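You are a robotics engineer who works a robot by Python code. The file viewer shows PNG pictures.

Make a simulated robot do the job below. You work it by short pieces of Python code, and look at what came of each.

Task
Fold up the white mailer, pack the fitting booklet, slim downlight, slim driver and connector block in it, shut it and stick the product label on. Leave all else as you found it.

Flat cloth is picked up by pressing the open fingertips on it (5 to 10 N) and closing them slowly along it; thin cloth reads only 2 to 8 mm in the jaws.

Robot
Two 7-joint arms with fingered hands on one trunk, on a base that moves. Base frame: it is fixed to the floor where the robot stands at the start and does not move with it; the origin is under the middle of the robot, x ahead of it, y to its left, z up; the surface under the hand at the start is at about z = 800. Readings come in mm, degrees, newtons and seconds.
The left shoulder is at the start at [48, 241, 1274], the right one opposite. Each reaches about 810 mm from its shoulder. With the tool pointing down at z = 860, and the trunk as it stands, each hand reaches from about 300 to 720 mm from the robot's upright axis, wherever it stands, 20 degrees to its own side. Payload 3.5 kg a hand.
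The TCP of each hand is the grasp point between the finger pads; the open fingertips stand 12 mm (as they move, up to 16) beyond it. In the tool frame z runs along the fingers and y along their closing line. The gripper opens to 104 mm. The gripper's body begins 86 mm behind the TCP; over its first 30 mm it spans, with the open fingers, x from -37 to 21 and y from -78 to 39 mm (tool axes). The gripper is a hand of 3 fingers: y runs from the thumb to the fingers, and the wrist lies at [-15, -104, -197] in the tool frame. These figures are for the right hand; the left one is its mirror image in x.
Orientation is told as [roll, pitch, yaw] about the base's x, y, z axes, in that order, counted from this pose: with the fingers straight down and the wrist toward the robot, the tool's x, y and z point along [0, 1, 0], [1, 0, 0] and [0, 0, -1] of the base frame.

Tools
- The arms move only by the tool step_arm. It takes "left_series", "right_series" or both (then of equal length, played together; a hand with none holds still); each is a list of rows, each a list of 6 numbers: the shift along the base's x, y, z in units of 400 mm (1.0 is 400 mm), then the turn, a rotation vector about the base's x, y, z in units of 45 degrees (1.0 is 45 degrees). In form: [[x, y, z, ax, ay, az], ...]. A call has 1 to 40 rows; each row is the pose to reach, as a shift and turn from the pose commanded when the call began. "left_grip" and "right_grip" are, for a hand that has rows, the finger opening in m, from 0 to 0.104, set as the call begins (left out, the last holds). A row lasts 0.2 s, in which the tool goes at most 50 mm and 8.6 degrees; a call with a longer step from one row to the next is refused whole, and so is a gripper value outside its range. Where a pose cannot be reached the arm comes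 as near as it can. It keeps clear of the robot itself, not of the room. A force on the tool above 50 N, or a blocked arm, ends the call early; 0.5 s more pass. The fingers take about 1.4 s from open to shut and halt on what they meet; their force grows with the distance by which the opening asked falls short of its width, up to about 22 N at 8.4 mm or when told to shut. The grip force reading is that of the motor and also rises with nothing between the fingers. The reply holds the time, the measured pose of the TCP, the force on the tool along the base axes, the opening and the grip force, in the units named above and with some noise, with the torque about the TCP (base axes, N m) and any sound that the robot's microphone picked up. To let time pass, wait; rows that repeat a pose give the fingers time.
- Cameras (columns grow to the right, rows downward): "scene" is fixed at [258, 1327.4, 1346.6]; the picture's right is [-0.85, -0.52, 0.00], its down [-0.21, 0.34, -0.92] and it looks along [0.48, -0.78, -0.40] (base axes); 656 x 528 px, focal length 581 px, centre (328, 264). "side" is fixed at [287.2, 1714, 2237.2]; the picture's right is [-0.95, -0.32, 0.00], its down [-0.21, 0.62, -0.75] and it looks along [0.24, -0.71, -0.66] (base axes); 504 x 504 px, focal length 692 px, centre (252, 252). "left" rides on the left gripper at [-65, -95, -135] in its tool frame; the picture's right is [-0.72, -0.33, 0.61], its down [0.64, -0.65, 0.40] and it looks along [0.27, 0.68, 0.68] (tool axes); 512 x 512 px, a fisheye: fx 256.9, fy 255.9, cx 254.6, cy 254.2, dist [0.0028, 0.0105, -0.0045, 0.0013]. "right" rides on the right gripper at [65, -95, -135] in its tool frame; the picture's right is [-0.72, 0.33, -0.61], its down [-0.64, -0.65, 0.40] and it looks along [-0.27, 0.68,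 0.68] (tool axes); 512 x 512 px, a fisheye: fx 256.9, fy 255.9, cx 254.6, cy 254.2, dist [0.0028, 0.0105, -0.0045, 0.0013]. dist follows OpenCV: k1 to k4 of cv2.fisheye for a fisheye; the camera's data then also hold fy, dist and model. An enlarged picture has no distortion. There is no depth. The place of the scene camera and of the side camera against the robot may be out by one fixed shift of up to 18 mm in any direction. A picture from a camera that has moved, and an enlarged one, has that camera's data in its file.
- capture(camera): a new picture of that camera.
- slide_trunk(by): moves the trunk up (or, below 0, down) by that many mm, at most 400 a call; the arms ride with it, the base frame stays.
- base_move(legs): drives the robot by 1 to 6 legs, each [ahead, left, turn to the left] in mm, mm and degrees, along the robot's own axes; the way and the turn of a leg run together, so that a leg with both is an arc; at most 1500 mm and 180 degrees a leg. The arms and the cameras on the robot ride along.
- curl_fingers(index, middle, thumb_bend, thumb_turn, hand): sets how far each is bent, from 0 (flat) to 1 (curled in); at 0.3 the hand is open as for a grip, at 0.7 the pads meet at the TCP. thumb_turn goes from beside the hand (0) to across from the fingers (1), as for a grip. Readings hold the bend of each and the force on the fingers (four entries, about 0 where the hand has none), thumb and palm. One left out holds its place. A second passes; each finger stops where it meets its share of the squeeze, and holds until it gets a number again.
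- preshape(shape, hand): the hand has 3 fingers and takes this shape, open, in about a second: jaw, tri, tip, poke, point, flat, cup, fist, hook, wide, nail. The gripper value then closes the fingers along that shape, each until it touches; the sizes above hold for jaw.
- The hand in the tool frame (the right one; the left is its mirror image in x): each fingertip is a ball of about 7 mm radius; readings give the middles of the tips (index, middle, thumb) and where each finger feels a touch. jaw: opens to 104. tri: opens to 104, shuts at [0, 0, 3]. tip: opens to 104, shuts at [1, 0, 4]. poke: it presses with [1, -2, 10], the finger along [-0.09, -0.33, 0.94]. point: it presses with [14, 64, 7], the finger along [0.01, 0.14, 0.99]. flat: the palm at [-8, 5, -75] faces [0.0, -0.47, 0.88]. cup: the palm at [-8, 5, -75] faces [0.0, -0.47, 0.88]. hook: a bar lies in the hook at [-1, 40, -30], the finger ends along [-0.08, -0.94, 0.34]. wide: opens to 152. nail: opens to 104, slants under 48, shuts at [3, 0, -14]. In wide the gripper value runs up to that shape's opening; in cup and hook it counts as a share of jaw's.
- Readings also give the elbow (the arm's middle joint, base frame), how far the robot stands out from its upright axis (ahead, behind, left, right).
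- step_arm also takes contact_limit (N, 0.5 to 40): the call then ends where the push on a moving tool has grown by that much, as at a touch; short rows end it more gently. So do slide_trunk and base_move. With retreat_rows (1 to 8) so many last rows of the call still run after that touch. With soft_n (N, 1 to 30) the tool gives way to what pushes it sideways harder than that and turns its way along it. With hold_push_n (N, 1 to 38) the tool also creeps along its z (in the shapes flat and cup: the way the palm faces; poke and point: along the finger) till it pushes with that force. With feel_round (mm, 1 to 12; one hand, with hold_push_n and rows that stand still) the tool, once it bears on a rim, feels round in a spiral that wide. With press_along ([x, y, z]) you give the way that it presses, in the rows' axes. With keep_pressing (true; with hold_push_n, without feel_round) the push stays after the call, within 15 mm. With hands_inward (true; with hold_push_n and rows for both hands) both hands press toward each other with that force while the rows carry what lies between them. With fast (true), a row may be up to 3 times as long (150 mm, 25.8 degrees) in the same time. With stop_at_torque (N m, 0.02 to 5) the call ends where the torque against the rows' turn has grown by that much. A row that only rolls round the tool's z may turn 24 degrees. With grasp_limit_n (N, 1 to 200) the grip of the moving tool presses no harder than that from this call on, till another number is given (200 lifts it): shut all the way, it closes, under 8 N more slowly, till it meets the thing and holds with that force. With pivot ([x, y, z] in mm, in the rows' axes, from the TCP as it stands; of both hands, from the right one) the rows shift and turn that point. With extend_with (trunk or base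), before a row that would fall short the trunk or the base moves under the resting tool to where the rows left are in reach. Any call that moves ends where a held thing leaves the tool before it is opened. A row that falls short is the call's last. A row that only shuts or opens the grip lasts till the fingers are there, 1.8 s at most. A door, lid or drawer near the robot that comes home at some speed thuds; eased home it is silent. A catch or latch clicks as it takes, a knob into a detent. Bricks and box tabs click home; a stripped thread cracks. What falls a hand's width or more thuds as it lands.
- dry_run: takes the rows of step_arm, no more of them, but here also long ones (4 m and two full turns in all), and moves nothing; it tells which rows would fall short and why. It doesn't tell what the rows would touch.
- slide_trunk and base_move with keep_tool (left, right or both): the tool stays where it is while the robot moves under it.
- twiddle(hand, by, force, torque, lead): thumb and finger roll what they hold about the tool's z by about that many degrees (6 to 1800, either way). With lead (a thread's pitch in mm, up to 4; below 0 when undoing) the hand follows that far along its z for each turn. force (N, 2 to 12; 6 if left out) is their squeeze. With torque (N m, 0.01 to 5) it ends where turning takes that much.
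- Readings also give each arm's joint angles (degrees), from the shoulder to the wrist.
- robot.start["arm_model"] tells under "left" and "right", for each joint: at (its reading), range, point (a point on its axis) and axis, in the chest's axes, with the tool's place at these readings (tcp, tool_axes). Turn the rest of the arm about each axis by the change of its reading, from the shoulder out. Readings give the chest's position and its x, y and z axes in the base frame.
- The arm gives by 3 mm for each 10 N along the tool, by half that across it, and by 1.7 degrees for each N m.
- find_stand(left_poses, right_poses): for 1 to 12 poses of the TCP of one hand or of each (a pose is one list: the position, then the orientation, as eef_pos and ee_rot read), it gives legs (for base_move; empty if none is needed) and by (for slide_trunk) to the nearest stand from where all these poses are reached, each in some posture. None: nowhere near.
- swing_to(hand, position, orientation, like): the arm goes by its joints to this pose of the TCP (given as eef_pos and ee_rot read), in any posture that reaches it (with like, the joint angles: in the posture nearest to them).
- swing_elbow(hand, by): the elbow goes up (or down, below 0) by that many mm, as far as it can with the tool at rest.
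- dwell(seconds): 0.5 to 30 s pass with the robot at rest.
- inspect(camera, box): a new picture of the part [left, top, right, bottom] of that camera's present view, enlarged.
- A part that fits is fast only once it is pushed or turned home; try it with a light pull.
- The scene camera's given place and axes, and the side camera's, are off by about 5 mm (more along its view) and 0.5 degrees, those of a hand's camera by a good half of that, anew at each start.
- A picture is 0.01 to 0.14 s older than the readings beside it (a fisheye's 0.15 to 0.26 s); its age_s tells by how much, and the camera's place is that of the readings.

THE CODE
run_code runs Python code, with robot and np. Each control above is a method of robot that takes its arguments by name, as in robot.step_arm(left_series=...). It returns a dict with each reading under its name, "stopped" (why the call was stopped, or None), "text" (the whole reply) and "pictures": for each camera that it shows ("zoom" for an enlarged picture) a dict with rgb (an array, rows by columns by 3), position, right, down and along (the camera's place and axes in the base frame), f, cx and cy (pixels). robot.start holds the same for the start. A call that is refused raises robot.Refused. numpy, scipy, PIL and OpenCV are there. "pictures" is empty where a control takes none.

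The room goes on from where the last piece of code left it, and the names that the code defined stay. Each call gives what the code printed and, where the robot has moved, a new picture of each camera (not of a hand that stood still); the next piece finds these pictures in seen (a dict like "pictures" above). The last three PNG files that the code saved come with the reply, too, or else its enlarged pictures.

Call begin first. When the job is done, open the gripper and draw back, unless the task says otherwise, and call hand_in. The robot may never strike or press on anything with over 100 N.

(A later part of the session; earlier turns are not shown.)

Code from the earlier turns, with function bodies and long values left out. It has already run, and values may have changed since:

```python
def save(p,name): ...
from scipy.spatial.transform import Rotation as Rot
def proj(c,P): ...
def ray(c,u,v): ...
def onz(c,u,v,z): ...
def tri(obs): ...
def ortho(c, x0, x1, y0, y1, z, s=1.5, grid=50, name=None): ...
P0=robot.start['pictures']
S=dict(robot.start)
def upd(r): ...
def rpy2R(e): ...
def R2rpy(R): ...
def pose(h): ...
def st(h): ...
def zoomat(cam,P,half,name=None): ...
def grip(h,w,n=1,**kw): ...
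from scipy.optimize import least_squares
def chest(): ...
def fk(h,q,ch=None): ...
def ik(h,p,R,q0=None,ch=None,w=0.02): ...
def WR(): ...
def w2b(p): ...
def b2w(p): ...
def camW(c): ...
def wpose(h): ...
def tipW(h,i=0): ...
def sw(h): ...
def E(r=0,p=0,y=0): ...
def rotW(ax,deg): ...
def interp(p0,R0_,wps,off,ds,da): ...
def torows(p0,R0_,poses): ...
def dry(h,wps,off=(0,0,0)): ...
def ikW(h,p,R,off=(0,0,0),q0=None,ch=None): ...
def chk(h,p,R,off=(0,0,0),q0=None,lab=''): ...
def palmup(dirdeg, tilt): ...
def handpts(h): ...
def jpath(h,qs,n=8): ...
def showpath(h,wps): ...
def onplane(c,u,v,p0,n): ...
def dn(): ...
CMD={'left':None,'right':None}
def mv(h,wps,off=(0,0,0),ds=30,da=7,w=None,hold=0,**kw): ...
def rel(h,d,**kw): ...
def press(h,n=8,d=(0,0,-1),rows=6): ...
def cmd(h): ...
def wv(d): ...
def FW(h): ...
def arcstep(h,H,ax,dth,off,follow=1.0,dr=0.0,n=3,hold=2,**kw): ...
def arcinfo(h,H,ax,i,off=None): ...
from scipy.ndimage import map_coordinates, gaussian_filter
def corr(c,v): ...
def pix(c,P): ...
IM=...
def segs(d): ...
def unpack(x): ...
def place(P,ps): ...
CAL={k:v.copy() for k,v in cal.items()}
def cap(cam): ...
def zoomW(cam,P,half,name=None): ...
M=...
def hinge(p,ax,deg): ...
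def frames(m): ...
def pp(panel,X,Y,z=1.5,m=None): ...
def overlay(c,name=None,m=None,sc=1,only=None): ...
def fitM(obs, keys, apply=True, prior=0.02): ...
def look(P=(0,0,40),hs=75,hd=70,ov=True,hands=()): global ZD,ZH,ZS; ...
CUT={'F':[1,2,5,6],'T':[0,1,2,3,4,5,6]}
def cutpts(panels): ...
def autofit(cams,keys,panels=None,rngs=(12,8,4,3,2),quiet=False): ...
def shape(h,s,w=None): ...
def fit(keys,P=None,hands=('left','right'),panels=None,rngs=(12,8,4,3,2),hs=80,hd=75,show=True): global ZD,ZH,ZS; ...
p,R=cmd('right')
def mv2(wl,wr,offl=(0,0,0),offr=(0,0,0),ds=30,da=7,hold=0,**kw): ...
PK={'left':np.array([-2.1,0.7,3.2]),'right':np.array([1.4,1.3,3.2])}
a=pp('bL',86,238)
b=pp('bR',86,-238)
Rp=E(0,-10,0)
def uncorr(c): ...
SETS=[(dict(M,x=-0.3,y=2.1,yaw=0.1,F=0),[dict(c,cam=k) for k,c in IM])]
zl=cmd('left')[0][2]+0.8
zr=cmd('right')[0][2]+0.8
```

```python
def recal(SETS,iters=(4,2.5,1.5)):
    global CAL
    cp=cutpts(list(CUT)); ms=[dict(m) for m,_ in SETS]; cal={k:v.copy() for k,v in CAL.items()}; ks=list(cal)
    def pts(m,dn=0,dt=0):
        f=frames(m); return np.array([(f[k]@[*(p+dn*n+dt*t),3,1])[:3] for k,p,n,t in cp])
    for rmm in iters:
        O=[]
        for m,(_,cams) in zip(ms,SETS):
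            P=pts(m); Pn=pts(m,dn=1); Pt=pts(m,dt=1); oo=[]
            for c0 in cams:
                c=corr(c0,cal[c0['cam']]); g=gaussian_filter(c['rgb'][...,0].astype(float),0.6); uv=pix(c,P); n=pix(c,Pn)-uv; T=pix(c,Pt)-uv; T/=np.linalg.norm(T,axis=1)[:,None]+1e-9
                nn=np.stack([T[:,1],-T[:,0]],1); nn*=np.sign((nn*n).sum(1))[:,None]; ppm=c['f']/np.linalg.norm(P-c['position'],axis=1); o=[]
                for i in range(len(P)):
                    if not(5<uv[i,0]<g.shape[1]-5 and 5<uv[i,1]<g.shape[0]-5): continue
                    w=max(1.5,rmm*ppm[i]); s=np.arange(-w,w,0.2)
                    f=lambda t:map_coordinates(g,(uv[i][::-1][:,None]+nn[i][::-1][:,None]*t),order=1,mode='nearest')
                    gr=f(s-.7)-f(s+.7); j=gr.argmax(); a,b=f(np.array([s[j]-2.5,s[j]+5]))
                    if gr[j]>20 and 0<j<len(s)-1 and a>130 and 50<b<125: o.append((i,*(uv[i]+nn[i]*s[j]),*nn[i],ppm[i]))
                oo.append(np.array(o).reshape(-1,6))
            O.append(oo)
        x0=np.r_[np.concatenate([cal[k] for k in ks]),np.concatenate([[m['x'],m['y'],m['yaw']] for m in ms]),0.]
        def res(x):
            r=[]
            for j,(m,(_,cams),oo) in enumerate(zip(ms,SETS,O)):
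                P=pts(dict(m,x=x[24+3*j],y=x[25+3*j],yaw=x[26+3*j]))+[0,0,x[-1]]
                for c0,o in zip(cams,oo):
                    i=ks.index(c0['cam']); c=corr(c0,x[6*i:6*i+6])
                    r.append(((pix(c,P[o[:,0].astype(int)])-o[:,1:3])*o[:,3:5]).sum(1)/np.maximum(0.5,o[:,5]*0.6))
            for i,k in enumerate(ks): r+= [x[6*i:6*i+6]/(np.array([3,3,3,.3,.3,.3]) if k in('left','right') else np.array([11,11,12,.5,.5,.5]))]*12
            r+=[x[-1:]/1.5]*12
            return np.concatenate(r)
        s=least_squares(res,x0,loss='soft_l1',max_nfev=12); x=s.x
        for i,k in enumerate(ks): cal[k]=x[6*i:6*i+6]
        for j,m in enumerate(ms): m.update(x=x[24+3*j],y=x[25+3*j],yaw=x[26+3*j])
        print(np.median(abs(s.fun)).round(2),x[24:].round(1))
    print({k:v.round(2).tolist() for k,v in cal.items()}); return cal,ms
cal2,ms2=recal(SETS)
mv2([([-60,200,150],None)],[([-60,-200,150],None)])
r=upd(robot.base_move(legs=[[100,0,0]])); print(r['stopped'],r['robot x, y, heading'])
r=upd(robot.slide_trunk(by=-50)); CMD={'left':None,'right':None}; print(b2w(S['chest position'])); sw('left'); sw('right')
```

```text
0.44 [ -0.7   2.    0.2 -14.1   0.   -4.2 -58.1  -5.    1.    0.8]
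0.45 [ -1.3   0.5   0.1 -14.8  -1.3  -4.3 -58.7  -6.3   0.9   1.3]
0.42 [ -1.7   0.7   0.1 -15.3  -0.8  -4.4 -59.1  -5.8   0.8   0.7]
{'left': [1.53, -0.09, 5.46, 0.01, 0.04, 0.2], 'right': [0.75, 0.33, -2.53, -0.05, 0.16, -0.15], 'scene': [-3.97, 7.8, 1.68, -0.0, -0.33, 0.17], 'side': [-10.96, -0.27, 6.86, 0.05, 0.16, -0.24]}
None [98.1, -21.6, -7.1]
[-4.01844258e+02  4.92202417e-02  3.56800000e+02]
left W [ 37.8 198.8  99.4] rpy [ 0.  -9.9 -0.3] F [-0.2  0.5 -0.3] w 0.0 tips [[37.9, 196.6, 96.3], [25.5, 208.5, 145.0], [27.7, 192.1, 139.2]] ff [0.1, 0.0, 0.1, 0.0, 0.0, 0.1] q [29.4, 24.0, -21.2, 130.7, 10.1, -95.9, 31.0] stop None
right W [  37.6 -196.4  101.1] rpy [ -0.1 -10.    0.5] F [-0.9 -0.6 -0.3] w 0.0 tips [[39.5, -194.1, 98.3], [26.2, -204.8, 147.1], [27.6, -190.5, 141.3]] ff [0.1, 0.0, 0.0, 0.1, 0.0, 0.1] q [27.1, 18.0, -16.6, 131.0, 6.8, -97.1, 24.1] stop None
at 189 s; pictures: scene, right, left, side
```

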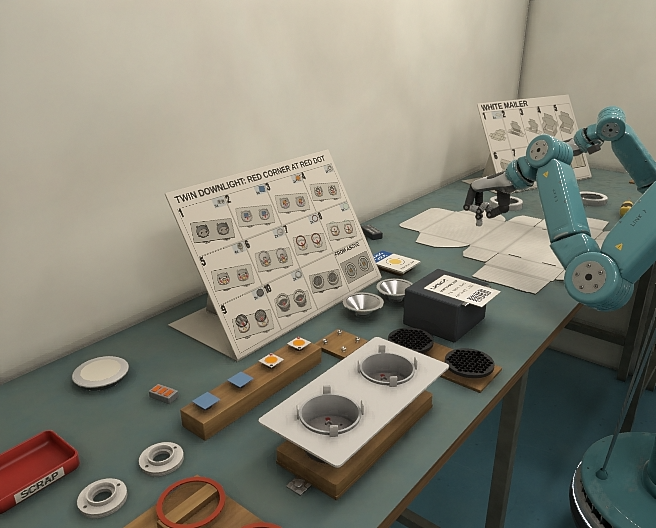

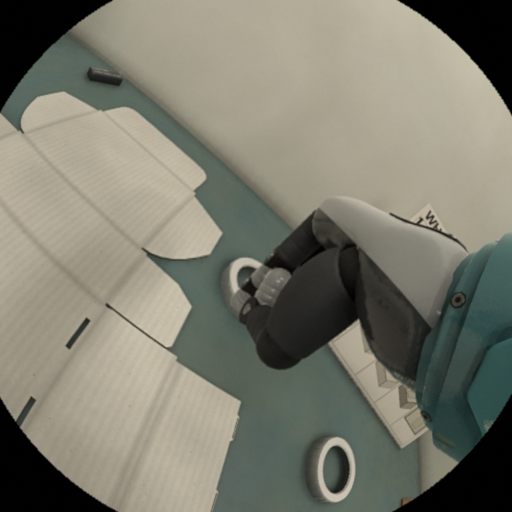

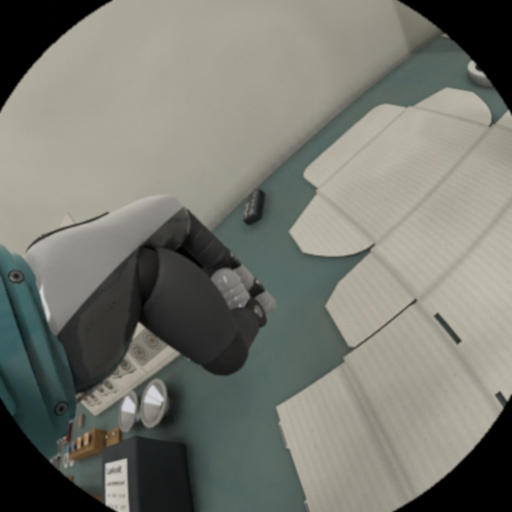

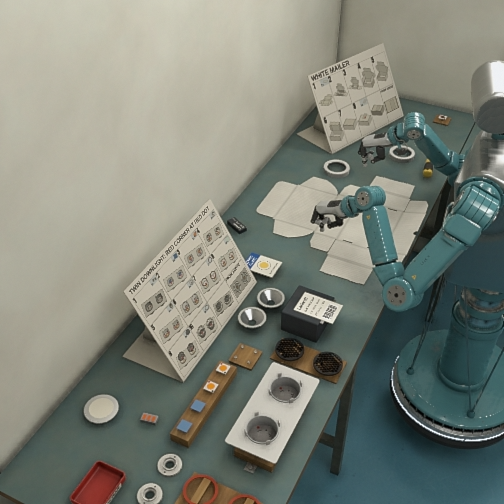

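```python
CAL=cal2; FIX={k:corr(camW(P0[k]),CAL[k]) for k in('scene','side')}; M.update(x=-59.1,y=-5.8,yaw=0.8)
def sw(h):
    p,R=wpose(h)
    print(h,p.round(1).tolist(),'rpy',R2rpy(R).round(1).tolist(),'F',FW(h).round(1).tolist(),'w',S[h+'_grip_width'],'tips',[tipW(h,i).round(1).tolist() for i in range(3)],'ff',[S[h+'_finger forces'][i] for i in(0,1,4,5)],'q',[round(v) for v in S[h+'_joint angles']],'elb',b2w(S[h+'_elbow']).round(0).tolist())
sw('left'); sw('right')
chk('right',[135,-25,14],E(0,-2,15))
THL=np.array([-1.7,-31.8,-14.4])
e=pp('DL',240,174.6); print(e)
for y in(-50,-60,-70): chk('left',e+[0,15,7],E(0,-6,y),THL)
Rrod=rotW([1,0,0],-55)@E(0,0,0); print(Rrod.round(2))
chk('left',[186,150,9],Rrod,PK['left'])
for a in(45,90,125):
    chk('left',[17+169*np.cos(np.radians(a)),140,169*np.sin(np.radians(a))],rotW([1,0,0],-80)@E(0,0,0),PK['left'],lab=str(a))
chk('right',[-75,-30,14],E(0,-10,30))
```

```text
left [37.8, 198.8, 99.4] rpy [0.0, -9.9, -0.3] F [-0.2, 0.5, -0.3] w 0.0 tips [[37.9, 196.6, 96.3], [25.5, 208.5, 145.0], [27.7, 192.1, 139.2]] ff [0.1, 0.0, 0.0, 0.1] q [29, 24, -21, 131, 10, -96, 31] elb [-266.0, 353.0, 100.0]
right [37.6, -196.4, 101.1] rpy [-0.1, -10.0, 0.5] F [-0.9, -0.6, -0.3] w 0.0 tips [[39.5, -194.1, 98.3], [26.2, -204.8, 147.1], [27.6, -190.5, 141.3]] ff [0.1, 0.0, 0.0, 0.1] q [27, 18, -17, 131, 7, -97, 24] elb [-266.0, -325.0, 84.0]
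 right err 0.0 0.0 q [ 44.  -3. -31.  84.   4. -77.  18.] elbow [-192. -212.  119.] wrist [ 31. -68. 207.]
[178.43880908 172.13390397   1.5       ]
 left err 0.0 0.0 q [ 56.   9. -13.  54.  47. -68. -49.] elbow [-147.  284.  169.] wrist [132. 268. 183.]
 left err 0.0 0.0 q [ 61.   7. -10.  45.  50. -73. -63.] elbow [-133.  275.  186.] wrist [147. 275. 183.]
 left err 0.1 0.0 q [ 67.   5.  -6.  32.  49. -77. -77.] elbow [-115.  267.  214.] wrist [163. 279. 183.]
[[ 0.    1.    0.  ]
 [ 0.57  0.   -0.82]
 [-0.82  0.   -0.57]]
 left err 0.0 0.0 q [ 43.   5.   9.  60.  56. -64.  -3.] elbow [-194.  273.  118.] wrist [ 81. 324. 110.]
45 left err 0.0 0.0 q [ 35.  -0.  20.  81.  69. -76.  12.] elbow [-229.  249.   92.] wrist [ 31. 340. 137.]
90 left err 0.0 0.0 q [ 17.   0.  20. 117.  72. -81.  30.] elbow [-320.  251.   57.] wrist [-88. 340. 187.]
125 left err 0.0 0.0 q [ -2.  -4.  25. 130.  79. -82.  23.] elbow [-422.  232.   53.] wrist [-185.  340.  156.]
 right err 0.0 0.0 q [ 13.  16. -42. 133.  -0. -79.  19.] elbow [-343. -303.   59.] wrist [-186. -112.  190.]
at 189 s; pictures: none, as the robot has not moved
```

```python
def hold(h,P,R,n=15,z0=28):
    mv(h,[([P[0],P[1],z0+35],R),([P[0],P[1],z0],R)])
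    mv(h,[([P[0],P[1],-15],None)],ds=3,contact_limit=2); press(h,n,rows=8); sw(h)
TH_={'left':np.array([-1.7,-31.8,-14.4]),'right':np.array([1.7,-31.8,-14.4])}
def nail_down(h,e,n_in,R,gap=13):
    n_in=np.asarray(n_in,float); t=np.asarray(e,float)-n_in*gap
    mv(h,[([t[0],t[1],55],R),([t[0],t[1],17],R)],off=TH_[h])
    mv(h,[([t[0],t[1],1],R)],off=TH_[h],ds=2,contact_limit=2)
    rel(h,[0,0,-1.0],hold=2); sw(h)
def nail_push(h,n_in,first=7,F=5.0,maxn=8):
    n_in=np.asarray(n_in,float); rel(h,n_in*first,ds=2,hold=1)
    for k in range(maxn):
        f=-FW(h)@n_in
        if f>F: break
        rel(h,n_in*(2 if f<2.5 else 1.2),ds=1,hold=3)
    sw(h); return -FW(h)@n_in
shape('right','jaw',104); shape('left','nail',47)
hold('right',[135,-25],E(0,-2,15))
e=pp('DL',240,174.6); n_in=-frames(M)['floor'][:3,1]
nail_down('left',e,n_in,E(0,-6,-62))
nail_push('left',n_in)
zoomW('scene',tipW('left',2),30,'a.png'); zoomW('right',tipW('left',2),50,'b.png')
```

```text
STOP: stopped in row 7 (right hand): the force on the tool changed by as much as was asked; the commanded pose now l
right [136.1, -25.5, 12.3] rpy [-0.3, -2.1, 14.7] F [-3.2, -2.3, 15.7] w 103.2 tips [[192.1, -5.3, 11.9], [196.2, -21.1, 11.3], [77.9, -41.0, 10.1]] ff [0.0, 7.8, 8.0, 0.0] q [52, 7, -46, 83, 14, -75, 32] elb [-166.0, -258.0, 141.0]
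STOP: stopped in row 7 (left hand): the force on the tool changed by as much as was asked; the commanded pose now li
left [197.5, 157.9, -3.5] rpy [0.1, -5.8, -61.9] F [-0.5, -0.3, 1.5] w 47.7 tips [[210.4, 131.3, 13.5], [201.6, 170.4, 42.8], [181.2, 185.5, 8.4]] ff [0.0, 0.0, 2.3, 0.1] q [64, 13, -28, 43, 66, -68, -61] elb [-127.0, 296.0, 200.0]
left [196.1, 150.9, -2.9] rpy [0.3, -5.6, -61.9] F [0.3, 5.5, 5.6] w 48.5 tips [[209.0, 124.2, 14.0], [200.2, 163.1, 43.5], [180.2, 179.8, 8.2]] ff [0.0, 0.1, 9.6, 0.0] q [64, 13, -28, 43, 66, -67, -60] elb [-128.0, 294.0, 200.0]
at 211 s; pictures: scene, right, left, side, a.png, b.png
```

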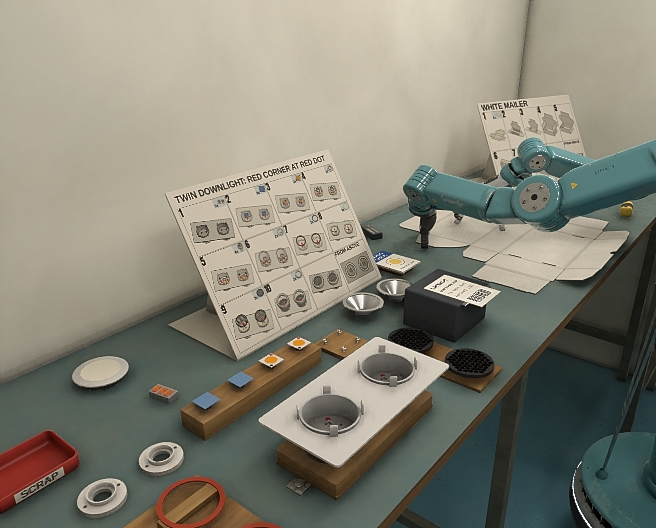

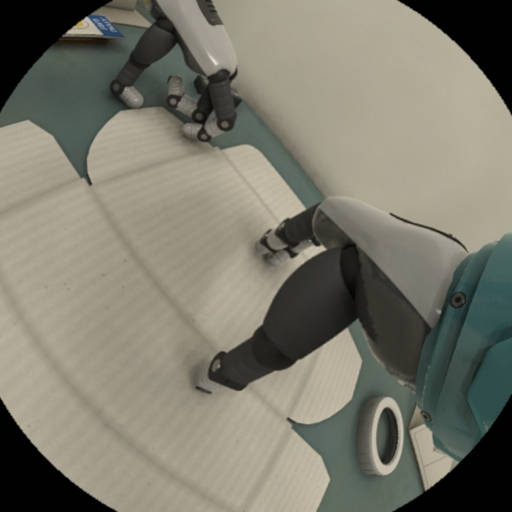

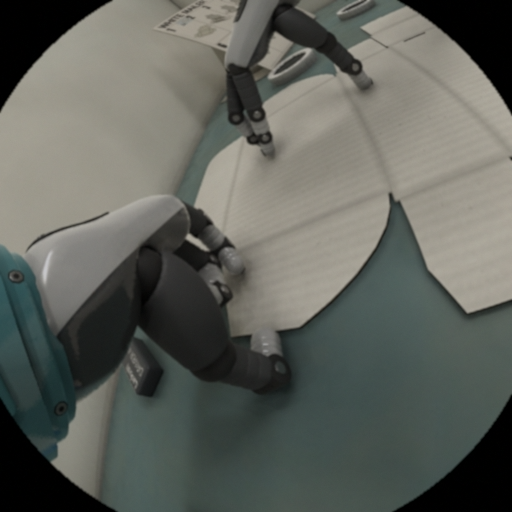

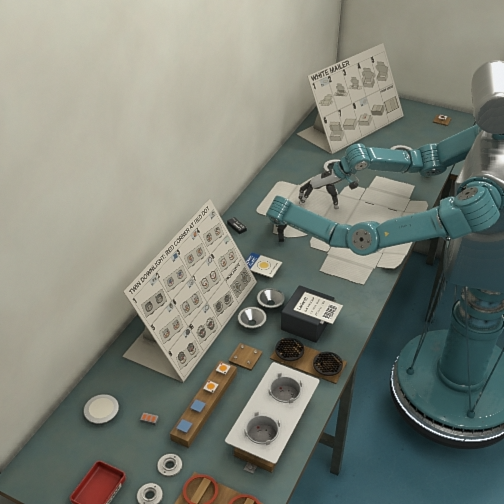

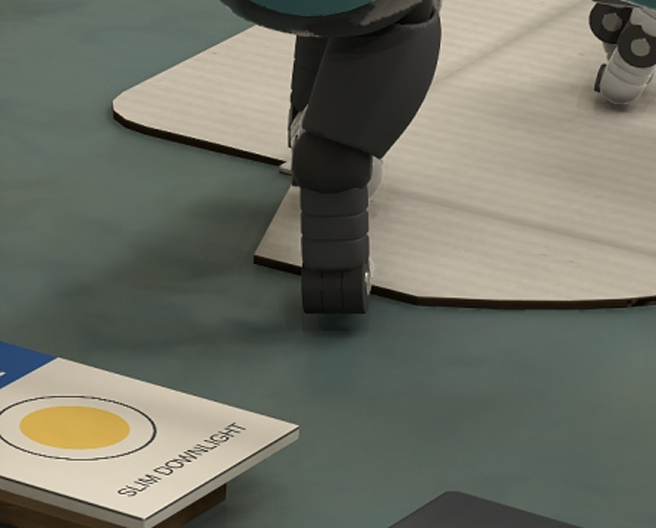

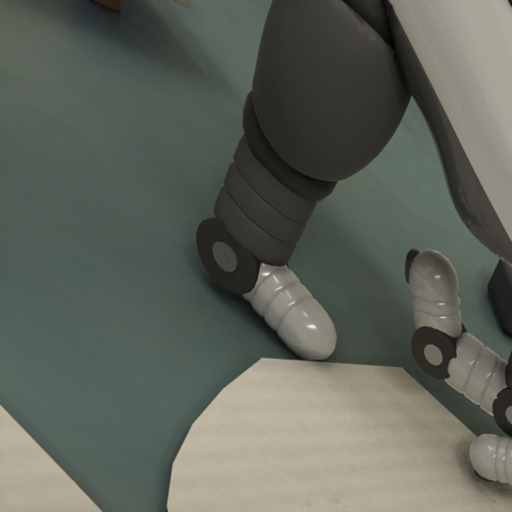

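```python
def nail_arc(h,H,ax,total,n_in,step=6,Fr=5,follow=0.7,first=True):
    n_in=np.asarray(n_in,float)
    if first:
        for k in range(3):
            f=-FW(h)@n_in
            rel(h,n_in*float(np.clip(0.3+(Fr-f)*0.3,-0.5,1.2))+[0,0,3.2],ds=1,hold=2); fr,_=arcinfo(h,H,ax,2)
        if fr<1.5: print('lost'); return False
    fr,_=arcinfo(h,H,ax,2)
    for k in range(int(round(total/step))):
        arcstep(h,H,ax,step,TH_[h]+np.array([0,5,6.]),follow=follow,dr=float(np.clip((fr-Fr)*0.35,-1.5,1.2)))
        fr,_=arcinfo(h,H,ax,2)
        if fr<1.0: print('lost'); return False
    return True
rel('left',n_in*1.0,hold=2); sw('left')
Hd=pp('L',240,106); axd=frames(M)['floor'][:3,0]
ok=nail_arc('left',Hd,axd,18,n_in)
sw('left'); sw('right')
zoomW('scene',tipW('left',2),40,'a.png'); zoomW('right',tipW('left',2),60,'b.png')
```

```text
left [196.4, 151.2, -3.1] rpy [0.2, -5.7, -61.9] F [0.4, 7.0, 6.3] w 47.4 tips [[209.4, 124.6, 13.8], [200.5, 163.6, 43.3], [180.0, 179.4, 8.2]] ff [0.0, 0.0, 12.7, 0.0] q [64, 12, -28, 42, 66, -67, -61] elb [-129.0, 293.0, 200.0]
tip [178.6 179.    8.9] r 75.8 elev 6 Fr 6.6 Ft -1.3 Fa 1.0 ff [0.0, 0.1, 0.0, 0.1, 7.0, 0.1]
tip [178.4 179.3  10.2] r 76.3 elev 7 Fr 5.6 Ft -1.5 Fa -0.2 ff [0.0, 0.0, 0.0, 0.0, 6.2, 0.0]
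tip [180.  179.2  14.3] r 76.7 elev 10 Fr 4.6 Ft -0.8 Fa 1.1 ff [0.0, 0.1, 0.1, 0.0, 4.9, 0.0]
tip [180.  179.2  14.3] r 76.7 elev 10 Fr 4.6 Ft -0.8 Fa 1.1 ff [0.0, 0.1, 0.1, 0.0, 4.9, 0.0]
tip [180.4 177.   22.8] r 76.5 elev 16 Fr 3.7 Ft -1.4 Fa -0.2 ff [0.1, 0.1, 0.0, 0.0, 4.5, 0.0]
tip [178.6 174.9  29.2] r 76.6 elev 21 Fr 6.2 Ft -2.2 Fa 0.6 ff [0.0, 0.1, 0.0, 0.1, 6.1, 0.0]
tip [181.1 174.1  36.3] r 78.6 elev 26 Fr 5.9 Ft -1.5 Fa 0.9 ff [0.1, 0.0, 0.0, 0.0, 5.9, 0.0]
left [196.7, 148.5, 19.4] rpy [5.7, 5.1, -62.3] F [0.8, 6.0, 1.3] w 47.8 tips [[209.5, 118.9, 30.3], [201.0, 150.9, 67.3], [181.1, 174.1, 36.3]] ff [0.1, 0.0, 5.9, 0.0] q [67, 12, -35, 50, 55, -72, -49] elb [-119.0, 286.0, 212.0]
right [133.9, -26.6, 12.0] rpy [-0.3, -1.9, 14.9] F [-3.8, -3.6, 15.8] w 94.0 tips [[189.8, -6.3, 11.4], [194.1, -21.9, 10.0], [76.6, -42.4, 10.4]] ff [0.0, 6.1, 9.3, 0.1] q [52, 7, -46, 83, 14, -75, 32] elb [-164.0, -256.0, 142.0]
at 223 s; pictures: scene, right, left, side, a.png, b.png
```

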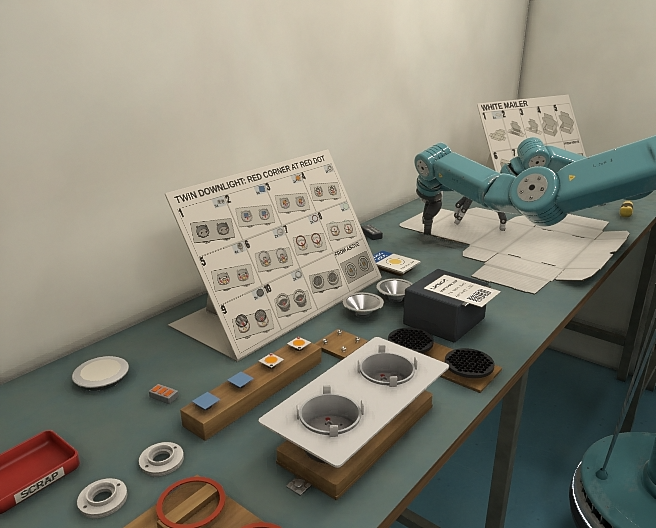

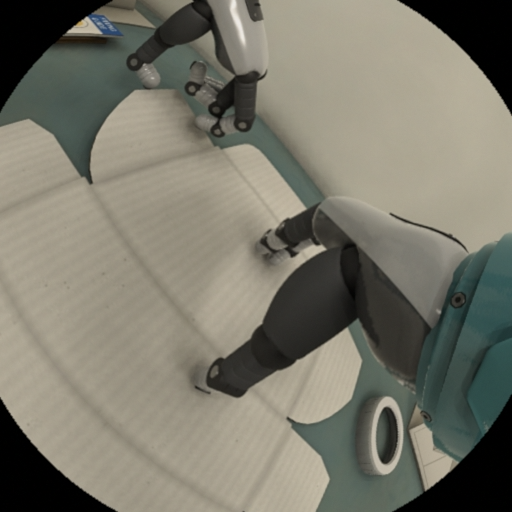

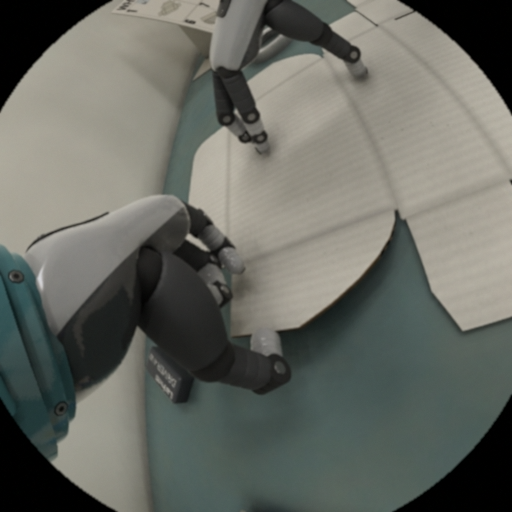

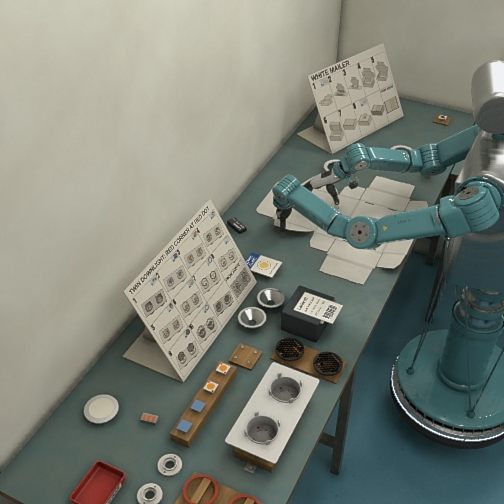

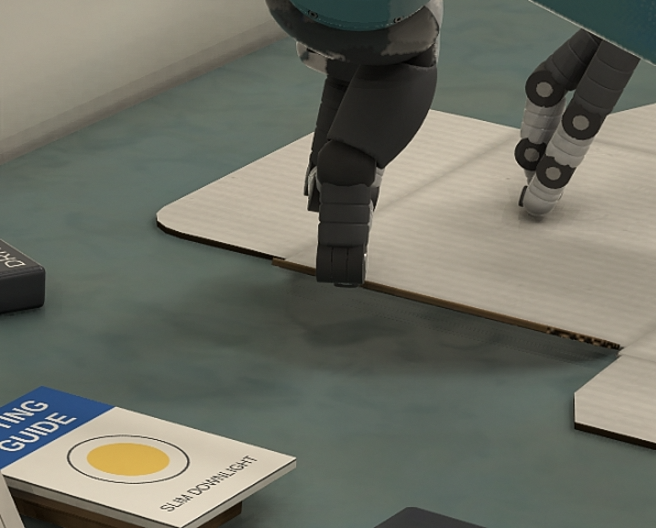

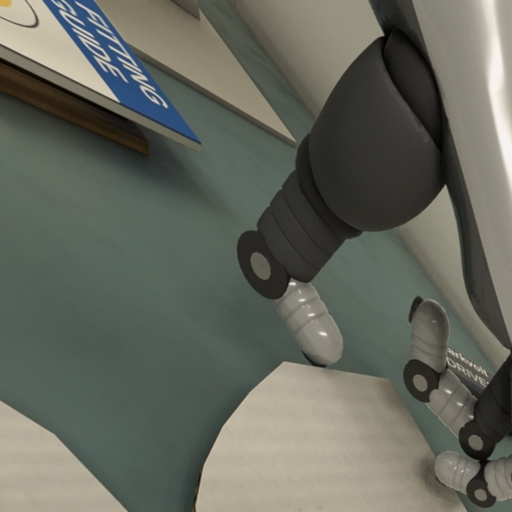

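```python
ok=nail_arc('left',Hd,axd,18,n_in,first=False,follow=0.5)
arcstep('left',Hd,axd,-14,TH_['left']+np.array([0,5,6.]),follow=0.5,n=5); arcinfo('left',Hd,axd,2)
rel('left',[0,20,8],ds=3); rel('left',[-20,10,50]); sw('left')
M['DL']=18
fit(['x','y','yaw','DL'],P=(60,40,20))
```

```text
tip [181.1 174.1  36.3] r 78.6 elev 26 Fr 5.9 Ft -1.5 Fa 0.9 ff [0.1, 0.0, 0.0, 0.0, 5.9, 0.0]
tip [179.6 169.1  43.9] r 78.1 elev 33 Fr 7.5 Ft -2.7 Fa -0.0 ff [0.1, 0.0, 0.0, 0.0, 7.5, 0.1]
tip [180.1 163.4  51.3] r 77.9 elev 40 Fr 6.4 Ft -2.5 Fa 1.4 ff [0.1, 0.0, 0.0, 0.1, 6.2, 0.1]
tip [178.2 154.7  58.2] r 76.4 elev 48 Fr 0.8 Ft -1.0 Fa -0.4 ff [0.0, 0.1, 0.0, 0.1, 0.0, 0.0]
lost
tip [177.3 166.6  44.5] r 76.3 elev 34 Fr -0.5 Ft -0.5 Fa 0.2 ff [0.0, 0.0, 0.1, 0.1, 0.0, 0.1]
left [175.0, 173.6, 82.0] rpy [6.6, 7.2, -61.7] F [-0.1, 0.2, 0.1] w 46.8 tips [[188.1, 143.7, 91.7], [179.5, 174.1, 130.0], [158.4, 198.2, 101.2]] ff [0.1, 0.0, 0.1, 0.0] q [67, 19, -34, 66, 55, -83, -41] elb [-126.0, 322.0, 216.0]
{'x': -57.5, 'y': -5.2, 'yaw': 0.6, 'DL': 15.0} [175, 211, 114, 93] med 0.54
at 234 s; pictures: scene, left, side, a.png, b.png, c.png
```

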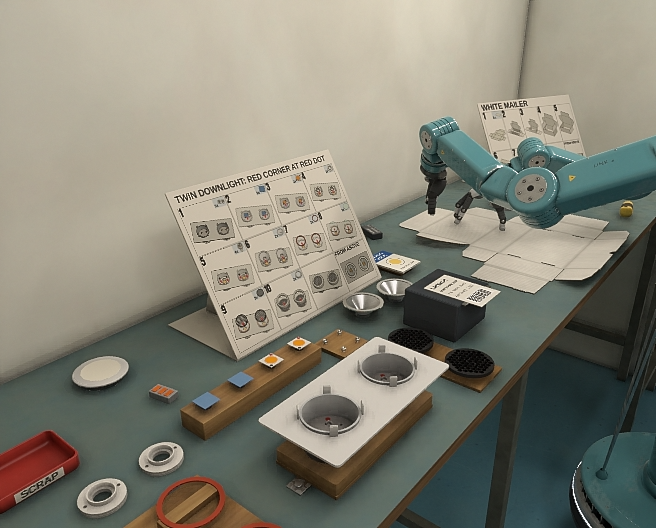

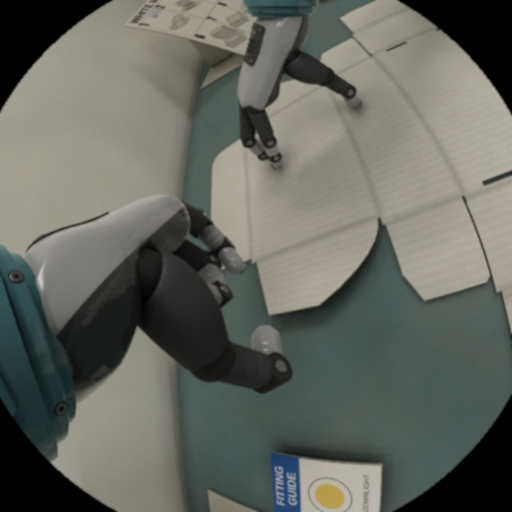

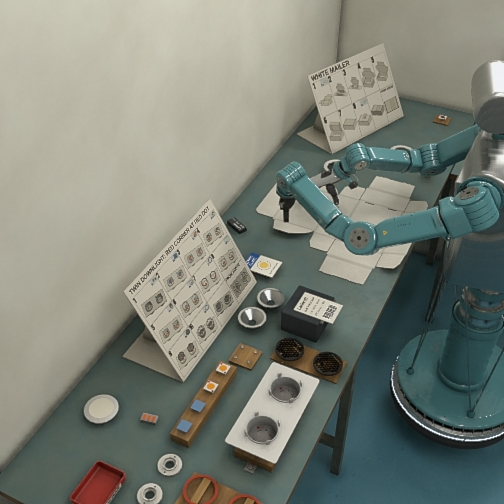

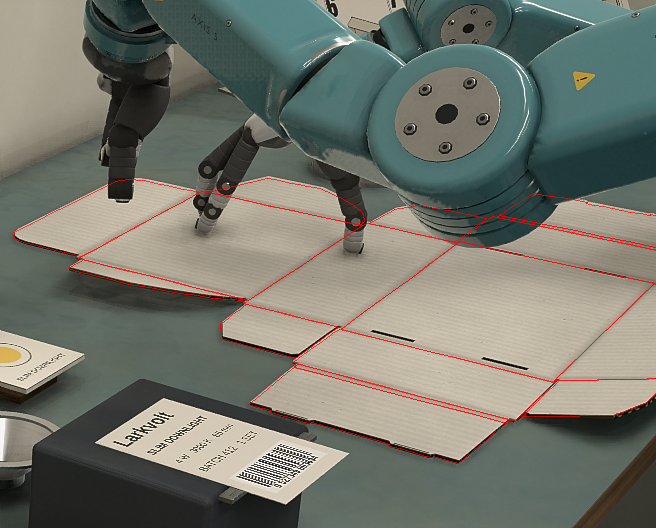

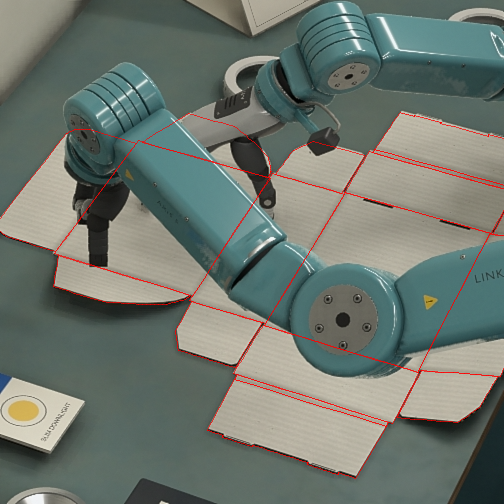

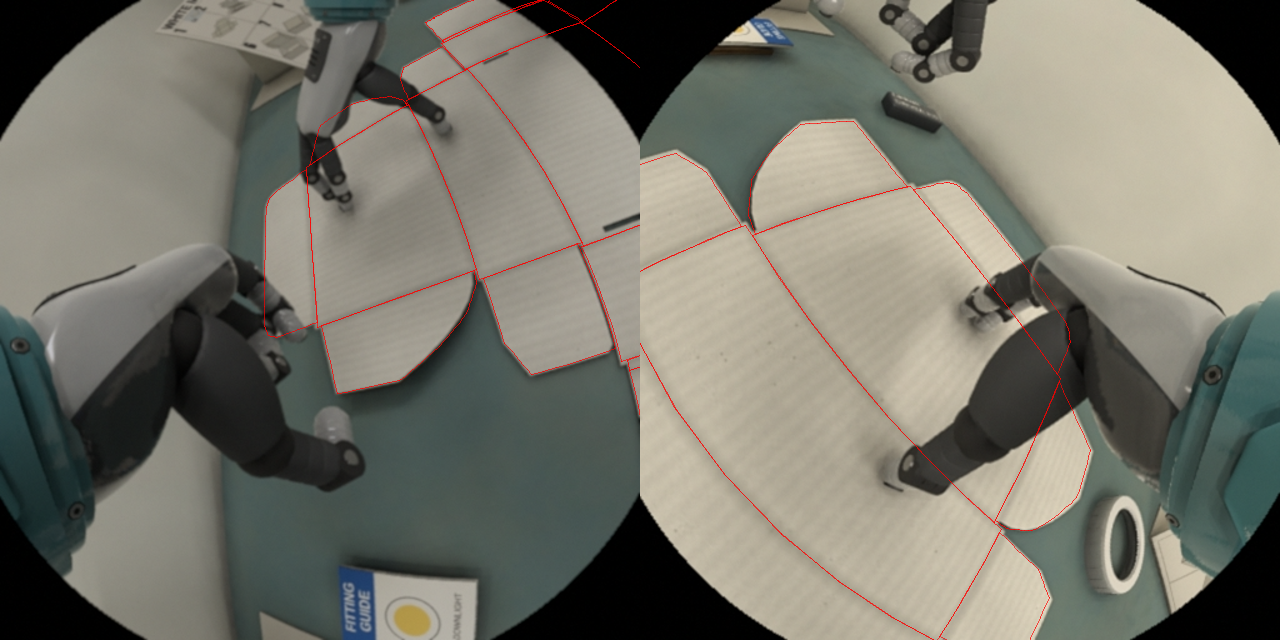

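```python
rel('right',[0,0,50]); upd(robot.slide_trunk(by=35)); CMD={'left':None,'right':None}
grip('right',0,2)
hold('right',[-73,-25],E(0,-12,15),18)
shape('left','poke')
def rod(h,a): return rotW([1,0,0],-a if h=='left' else a)@E(0,0,0)
mv('left',[([170,200,110],E(-25,0,-30)),([184,195,60],rod('left',58))],off=PK['left']); sw('left')
mv('left',[([184,190,22],None)],off=PK['left']); 
mv('left',[([184,190,3],None)],off=PK['left'],ds=2,contact_limit=1.5); sw('left')
zoomW('right',tipW('left'),70,'a.png'); zoomW('scene',tipW('left')+[-30,60,30],50,'b.png')
```

```text
STOP: stopped in row 7 (right hand): the force on the tool changed by as much as was asked; the commanded pose now l
right [-73.6, -25.9, 13.4] rpy [0.1, -12.8, 14.9] F [-2.9, -3.1, 17.5] w 0.0 tips [[-73.1, -19.9, 11.1], [-68.9, -36.6, 10.6], [-74.7, -27.6, 13.3]] ff [0.0, 0.0, 0.1, 0.0] q [21, 22, -62, 125, -16, -80, 52] elb [-310.0, -329.0, 108.0]
left [182.5, 198.8, 59.2] rpy [-58.2, -0.1, 0.0] F [0.1, 0.0, 0.4] w 0.1 tips [[182.1, 195.1, 59.6], [179.4, 241.9, 76.3], [179.5, 230.6, 86.3]] ff [0.0, 0.0, 0.0, 0.0] q [45, 14, 3, 52, 71, -63, -6] elb [-195.0, 316.0, 171.0]
STOP: stopped in row 9 (left hand): the force on the tool changed by as much as was asked; the commanded pose now li
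left [183.6, 194.7, 8.7] rpy [-58.1, -0.1, -0.1] F [1.0, -0.4, 1.2] w 0.1 tips [[183.1, 191.0, 9.1], [180.5, 237.8, 25.8], [180.6, 226.5, 35.9]] ff [1.1, 0.0, 0.0, 0.1] q [49, 12, 5, 35, 74, -59, -21] elb [-177.0, 308.0, 185.0]
at 256 s; pictures: scene, right, left, side, a.png, b.png
```

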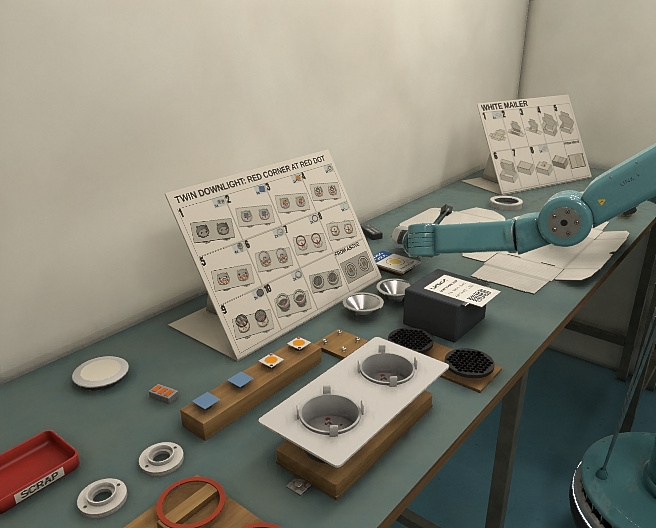

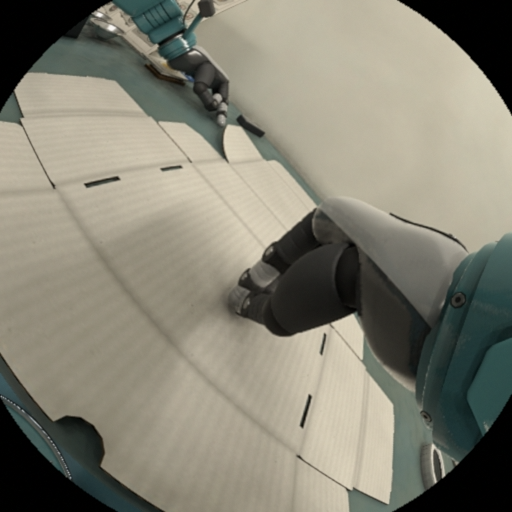

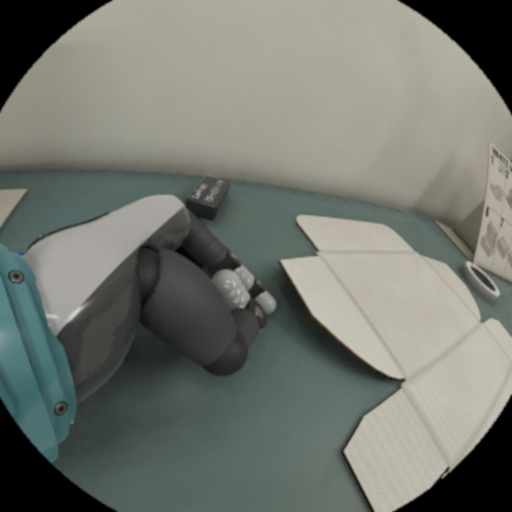

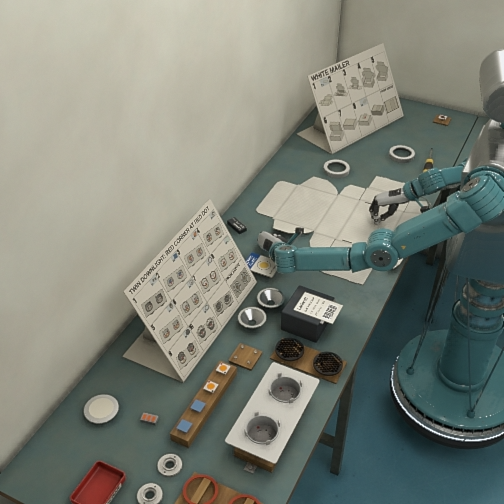

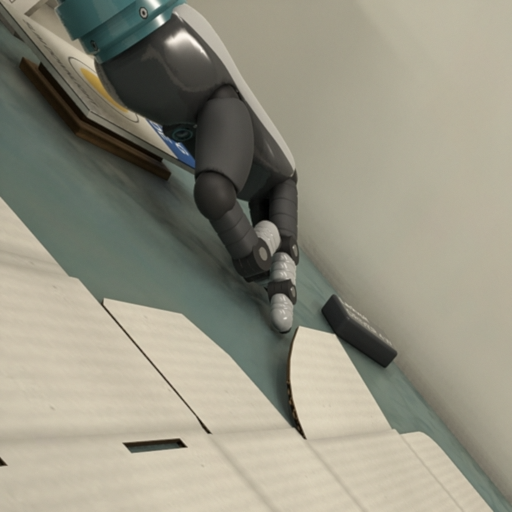

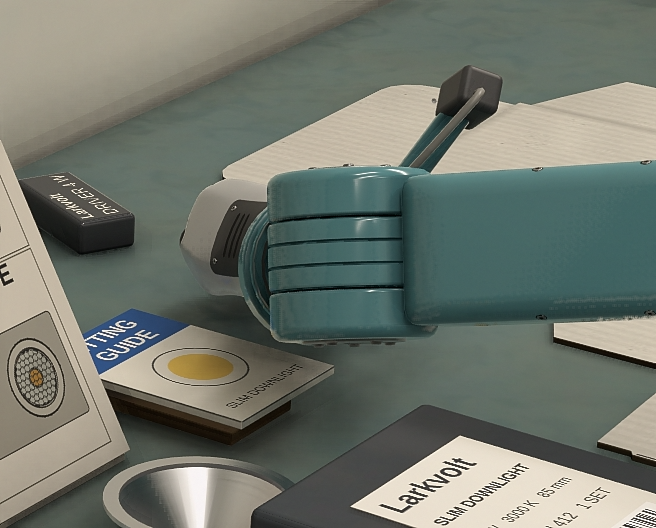

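```python
rel('left',[0,0,1.0]); rel('left',[0,-32,0],ds=3,contact_limit=6); sw('left')
Hb=pp('floor',75.8,0); axb=-frames(M)['floor'][:3,1]
def lidpt(a,r,Y): return pp('floor',75.8+r*np.cos(np.radians(a)),Y,1.5+r*np.sin(np.radians(a)))
mv('left',[(lidpt(8,167,158),rod('left',64)),(lidpt(16,167,152),rod('left',72)),(lidpt(30,167,148),rod('left',80))],off=PK['left'],ds=6,hold=2); arcinfo('left',Hb,axb,0); sw('left'); sw('right')
M.update(B=25,L=8,DL=25)
fit(['B','L','DL'],P=(60,40,60),panels=['T','DL','DR','eBL','eBR'])
```

```text
left [183.7, 162.8, 9.0] rpy [-58.1, 0.0, -0.1] F [0.8, 0.6, -1.1] w 0.1 tips [[183.9, 159.0, 9.5], [179.5, 206.8, 25.8], [180.8, 194.5, 36.2]] ff [0.8, 0.0, 0.0, 0.0] q [47, 9, 3, 41, 72, -57, -16] elb [-187.0, 292.0, 172.0]
tip [160.1 144.7  84.7] r 165.8 elev 30 Fr -1.8 Ft -1.9 Fa -0.6 ff [2.0, 0.0, 0.0, 0.0, 0.0, 0.0]
left [160.4, 148.1, 83.3] rpy [-79.8, 0.2, 0.0] F [-0.6, 0.6, -2.5] w 0.1 tips [[160.1, 144.7, 84.7], [156.1, 195.3, 82.7], [157.5, 187.6, 96.8]] ff [2.0, 0.0, 0.0, 0.0] q [40, 7, 11, 54, 83, -65, -6] elb [-212.0, 282.0, 150.0]
right [-73.2, -25.8, 13.3] rpy [0.1, -12.8, 14.9] F [-3.1, -2.3, 16.9] w 0.0 tips [[-72.6, -19.7, 11.0], [-68.4, -36.4, 10.5], [-72.7, -27.2, 12.6]] ff [0.0, 0.0, 0.0, 0.1] q [21, 22, -62, 125, -16, -80, 52] elb [-309.0, -327.0, 110.0]
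{'B': 17.8, 'L': 6.2, 'DL': 39.4} [94, 117, 67, 99] med 0.45
at 263 s; pictures: scene, left, side, a.png, b.png, c.png
```

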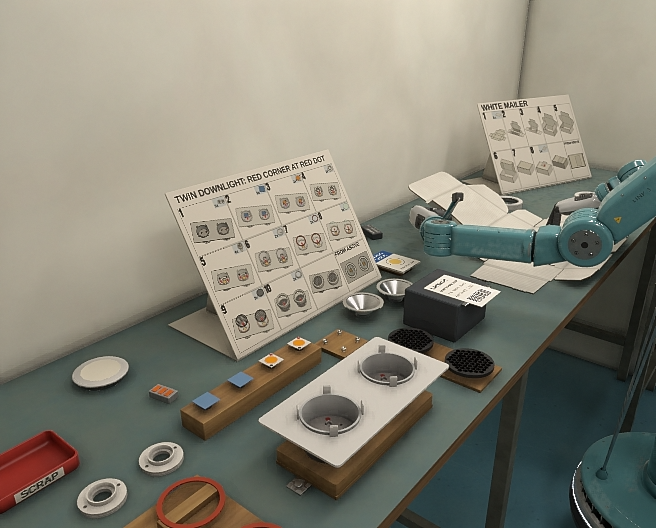

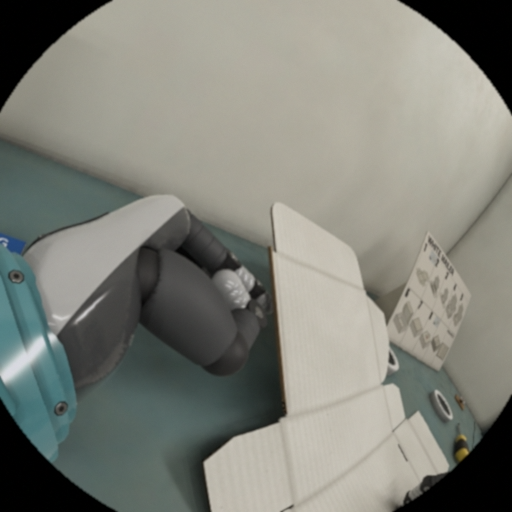

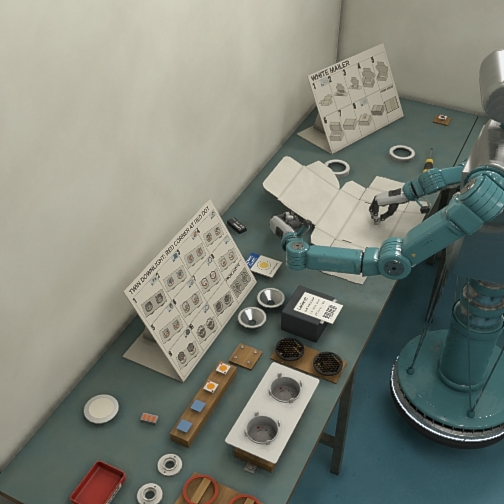

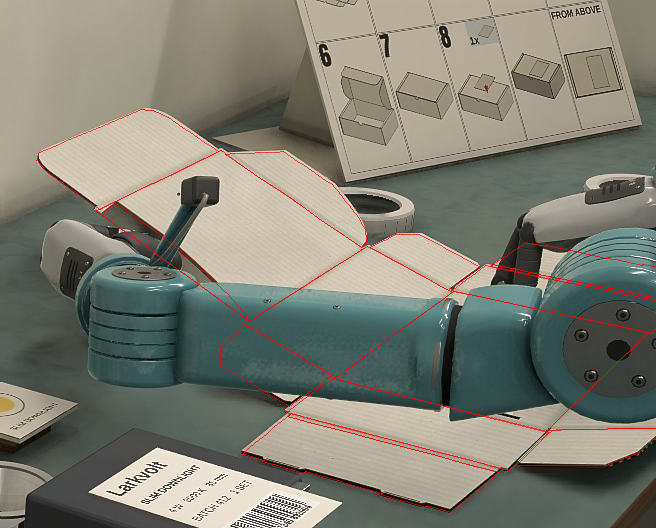

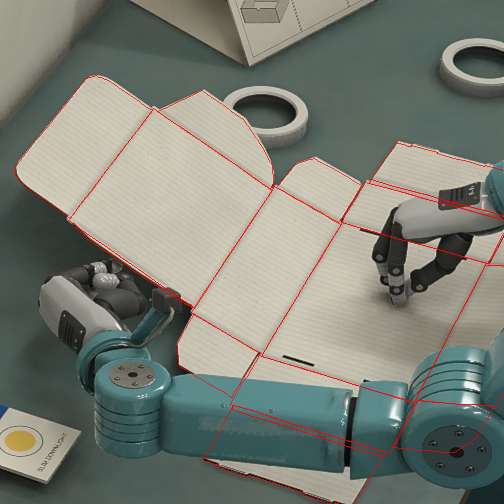

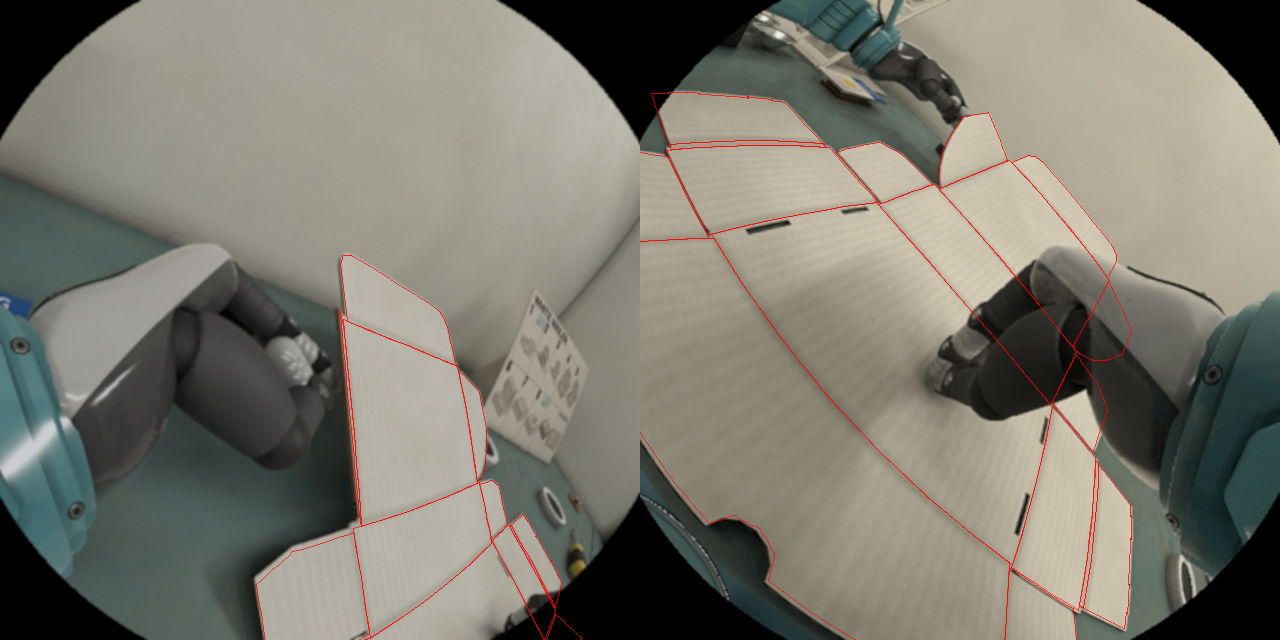

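```python
t=pp('L',240,108,-7); print(t)
mv('left',[(t,rod('left',82))],off=PK['left'],ds=5,hold=1); arcinfo('left',Hb,axb,0)
mv('left',[(lidpt(a,163,108),rotW([0,0,1],-y)@rod('left',84)) for a,y in[(30,0),(40,3),(50,6),(60,10),(70,14)]],off=PK['left'],ds=8,hold=2); arcinfo('left',Hb,axb,0); sw('left'); sw('right')
M.update(B=68,L=8,DL=25)
fit(['B','L','DL','x','y','yaw'],P=(0,20,110),hs=95,hd=85)
```

```text
[173.55022381 105.26847861  52.78333529]
tip [175.1 107.4  53.1] r 166.2 elev 18 Fr 0.7 Ft -0.2 Fa -2.0 ff [1.9, 0.0, 0.0, 0.0, 0.0, 0.0]
tip [ 72.5 102.4 153.6] r 161.9 elev 70 Fr 0.3 Ft 0.4 Fa 0.9 ff [0.0, 0.0, 0.0, 0.1, 0.1, 0.0]
left [73.3, 106.0, 151.6] rpy [-83.7, 0.3, -14.0] F [-0.3, -0.9, 0.4] w 0.1 tips [[72.5, 102.4, 153.6], [80.5, 152.6, 147.8], [80.2, 145.8, 162.4]] ff [0.0, 0.0, 0.1, 0.0] q [30, 15, -3, 80, 95, -68, 11] elb [-259.0, 315.0, 128.0]
right [-73.1, -25.9, 13.1] rpy [0.1, -12.9, 14.9] F [0.2, -0.5, 16.6] w 0.0 tips [[-72.6, -19.8, 10.8], [-66.9, -36.5, 10.5], [-72.8, -27.6, 13.1]] ff [0.0, 0.0, 0.1, 0.1] q [21, 22, -62, 125, -16, -79, 52] elb [-315.0, -327.0, 109.0]
{'B': 63.3, 'L': 14.5, 'DL': 32.2, 'x': -57.6, 'y': -6.7, 'yaw': 0.2} [100, 107, 10, 139] med 0.49
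at 271 s; pictures: scene, left, side, a.png, b.png, c.png
```

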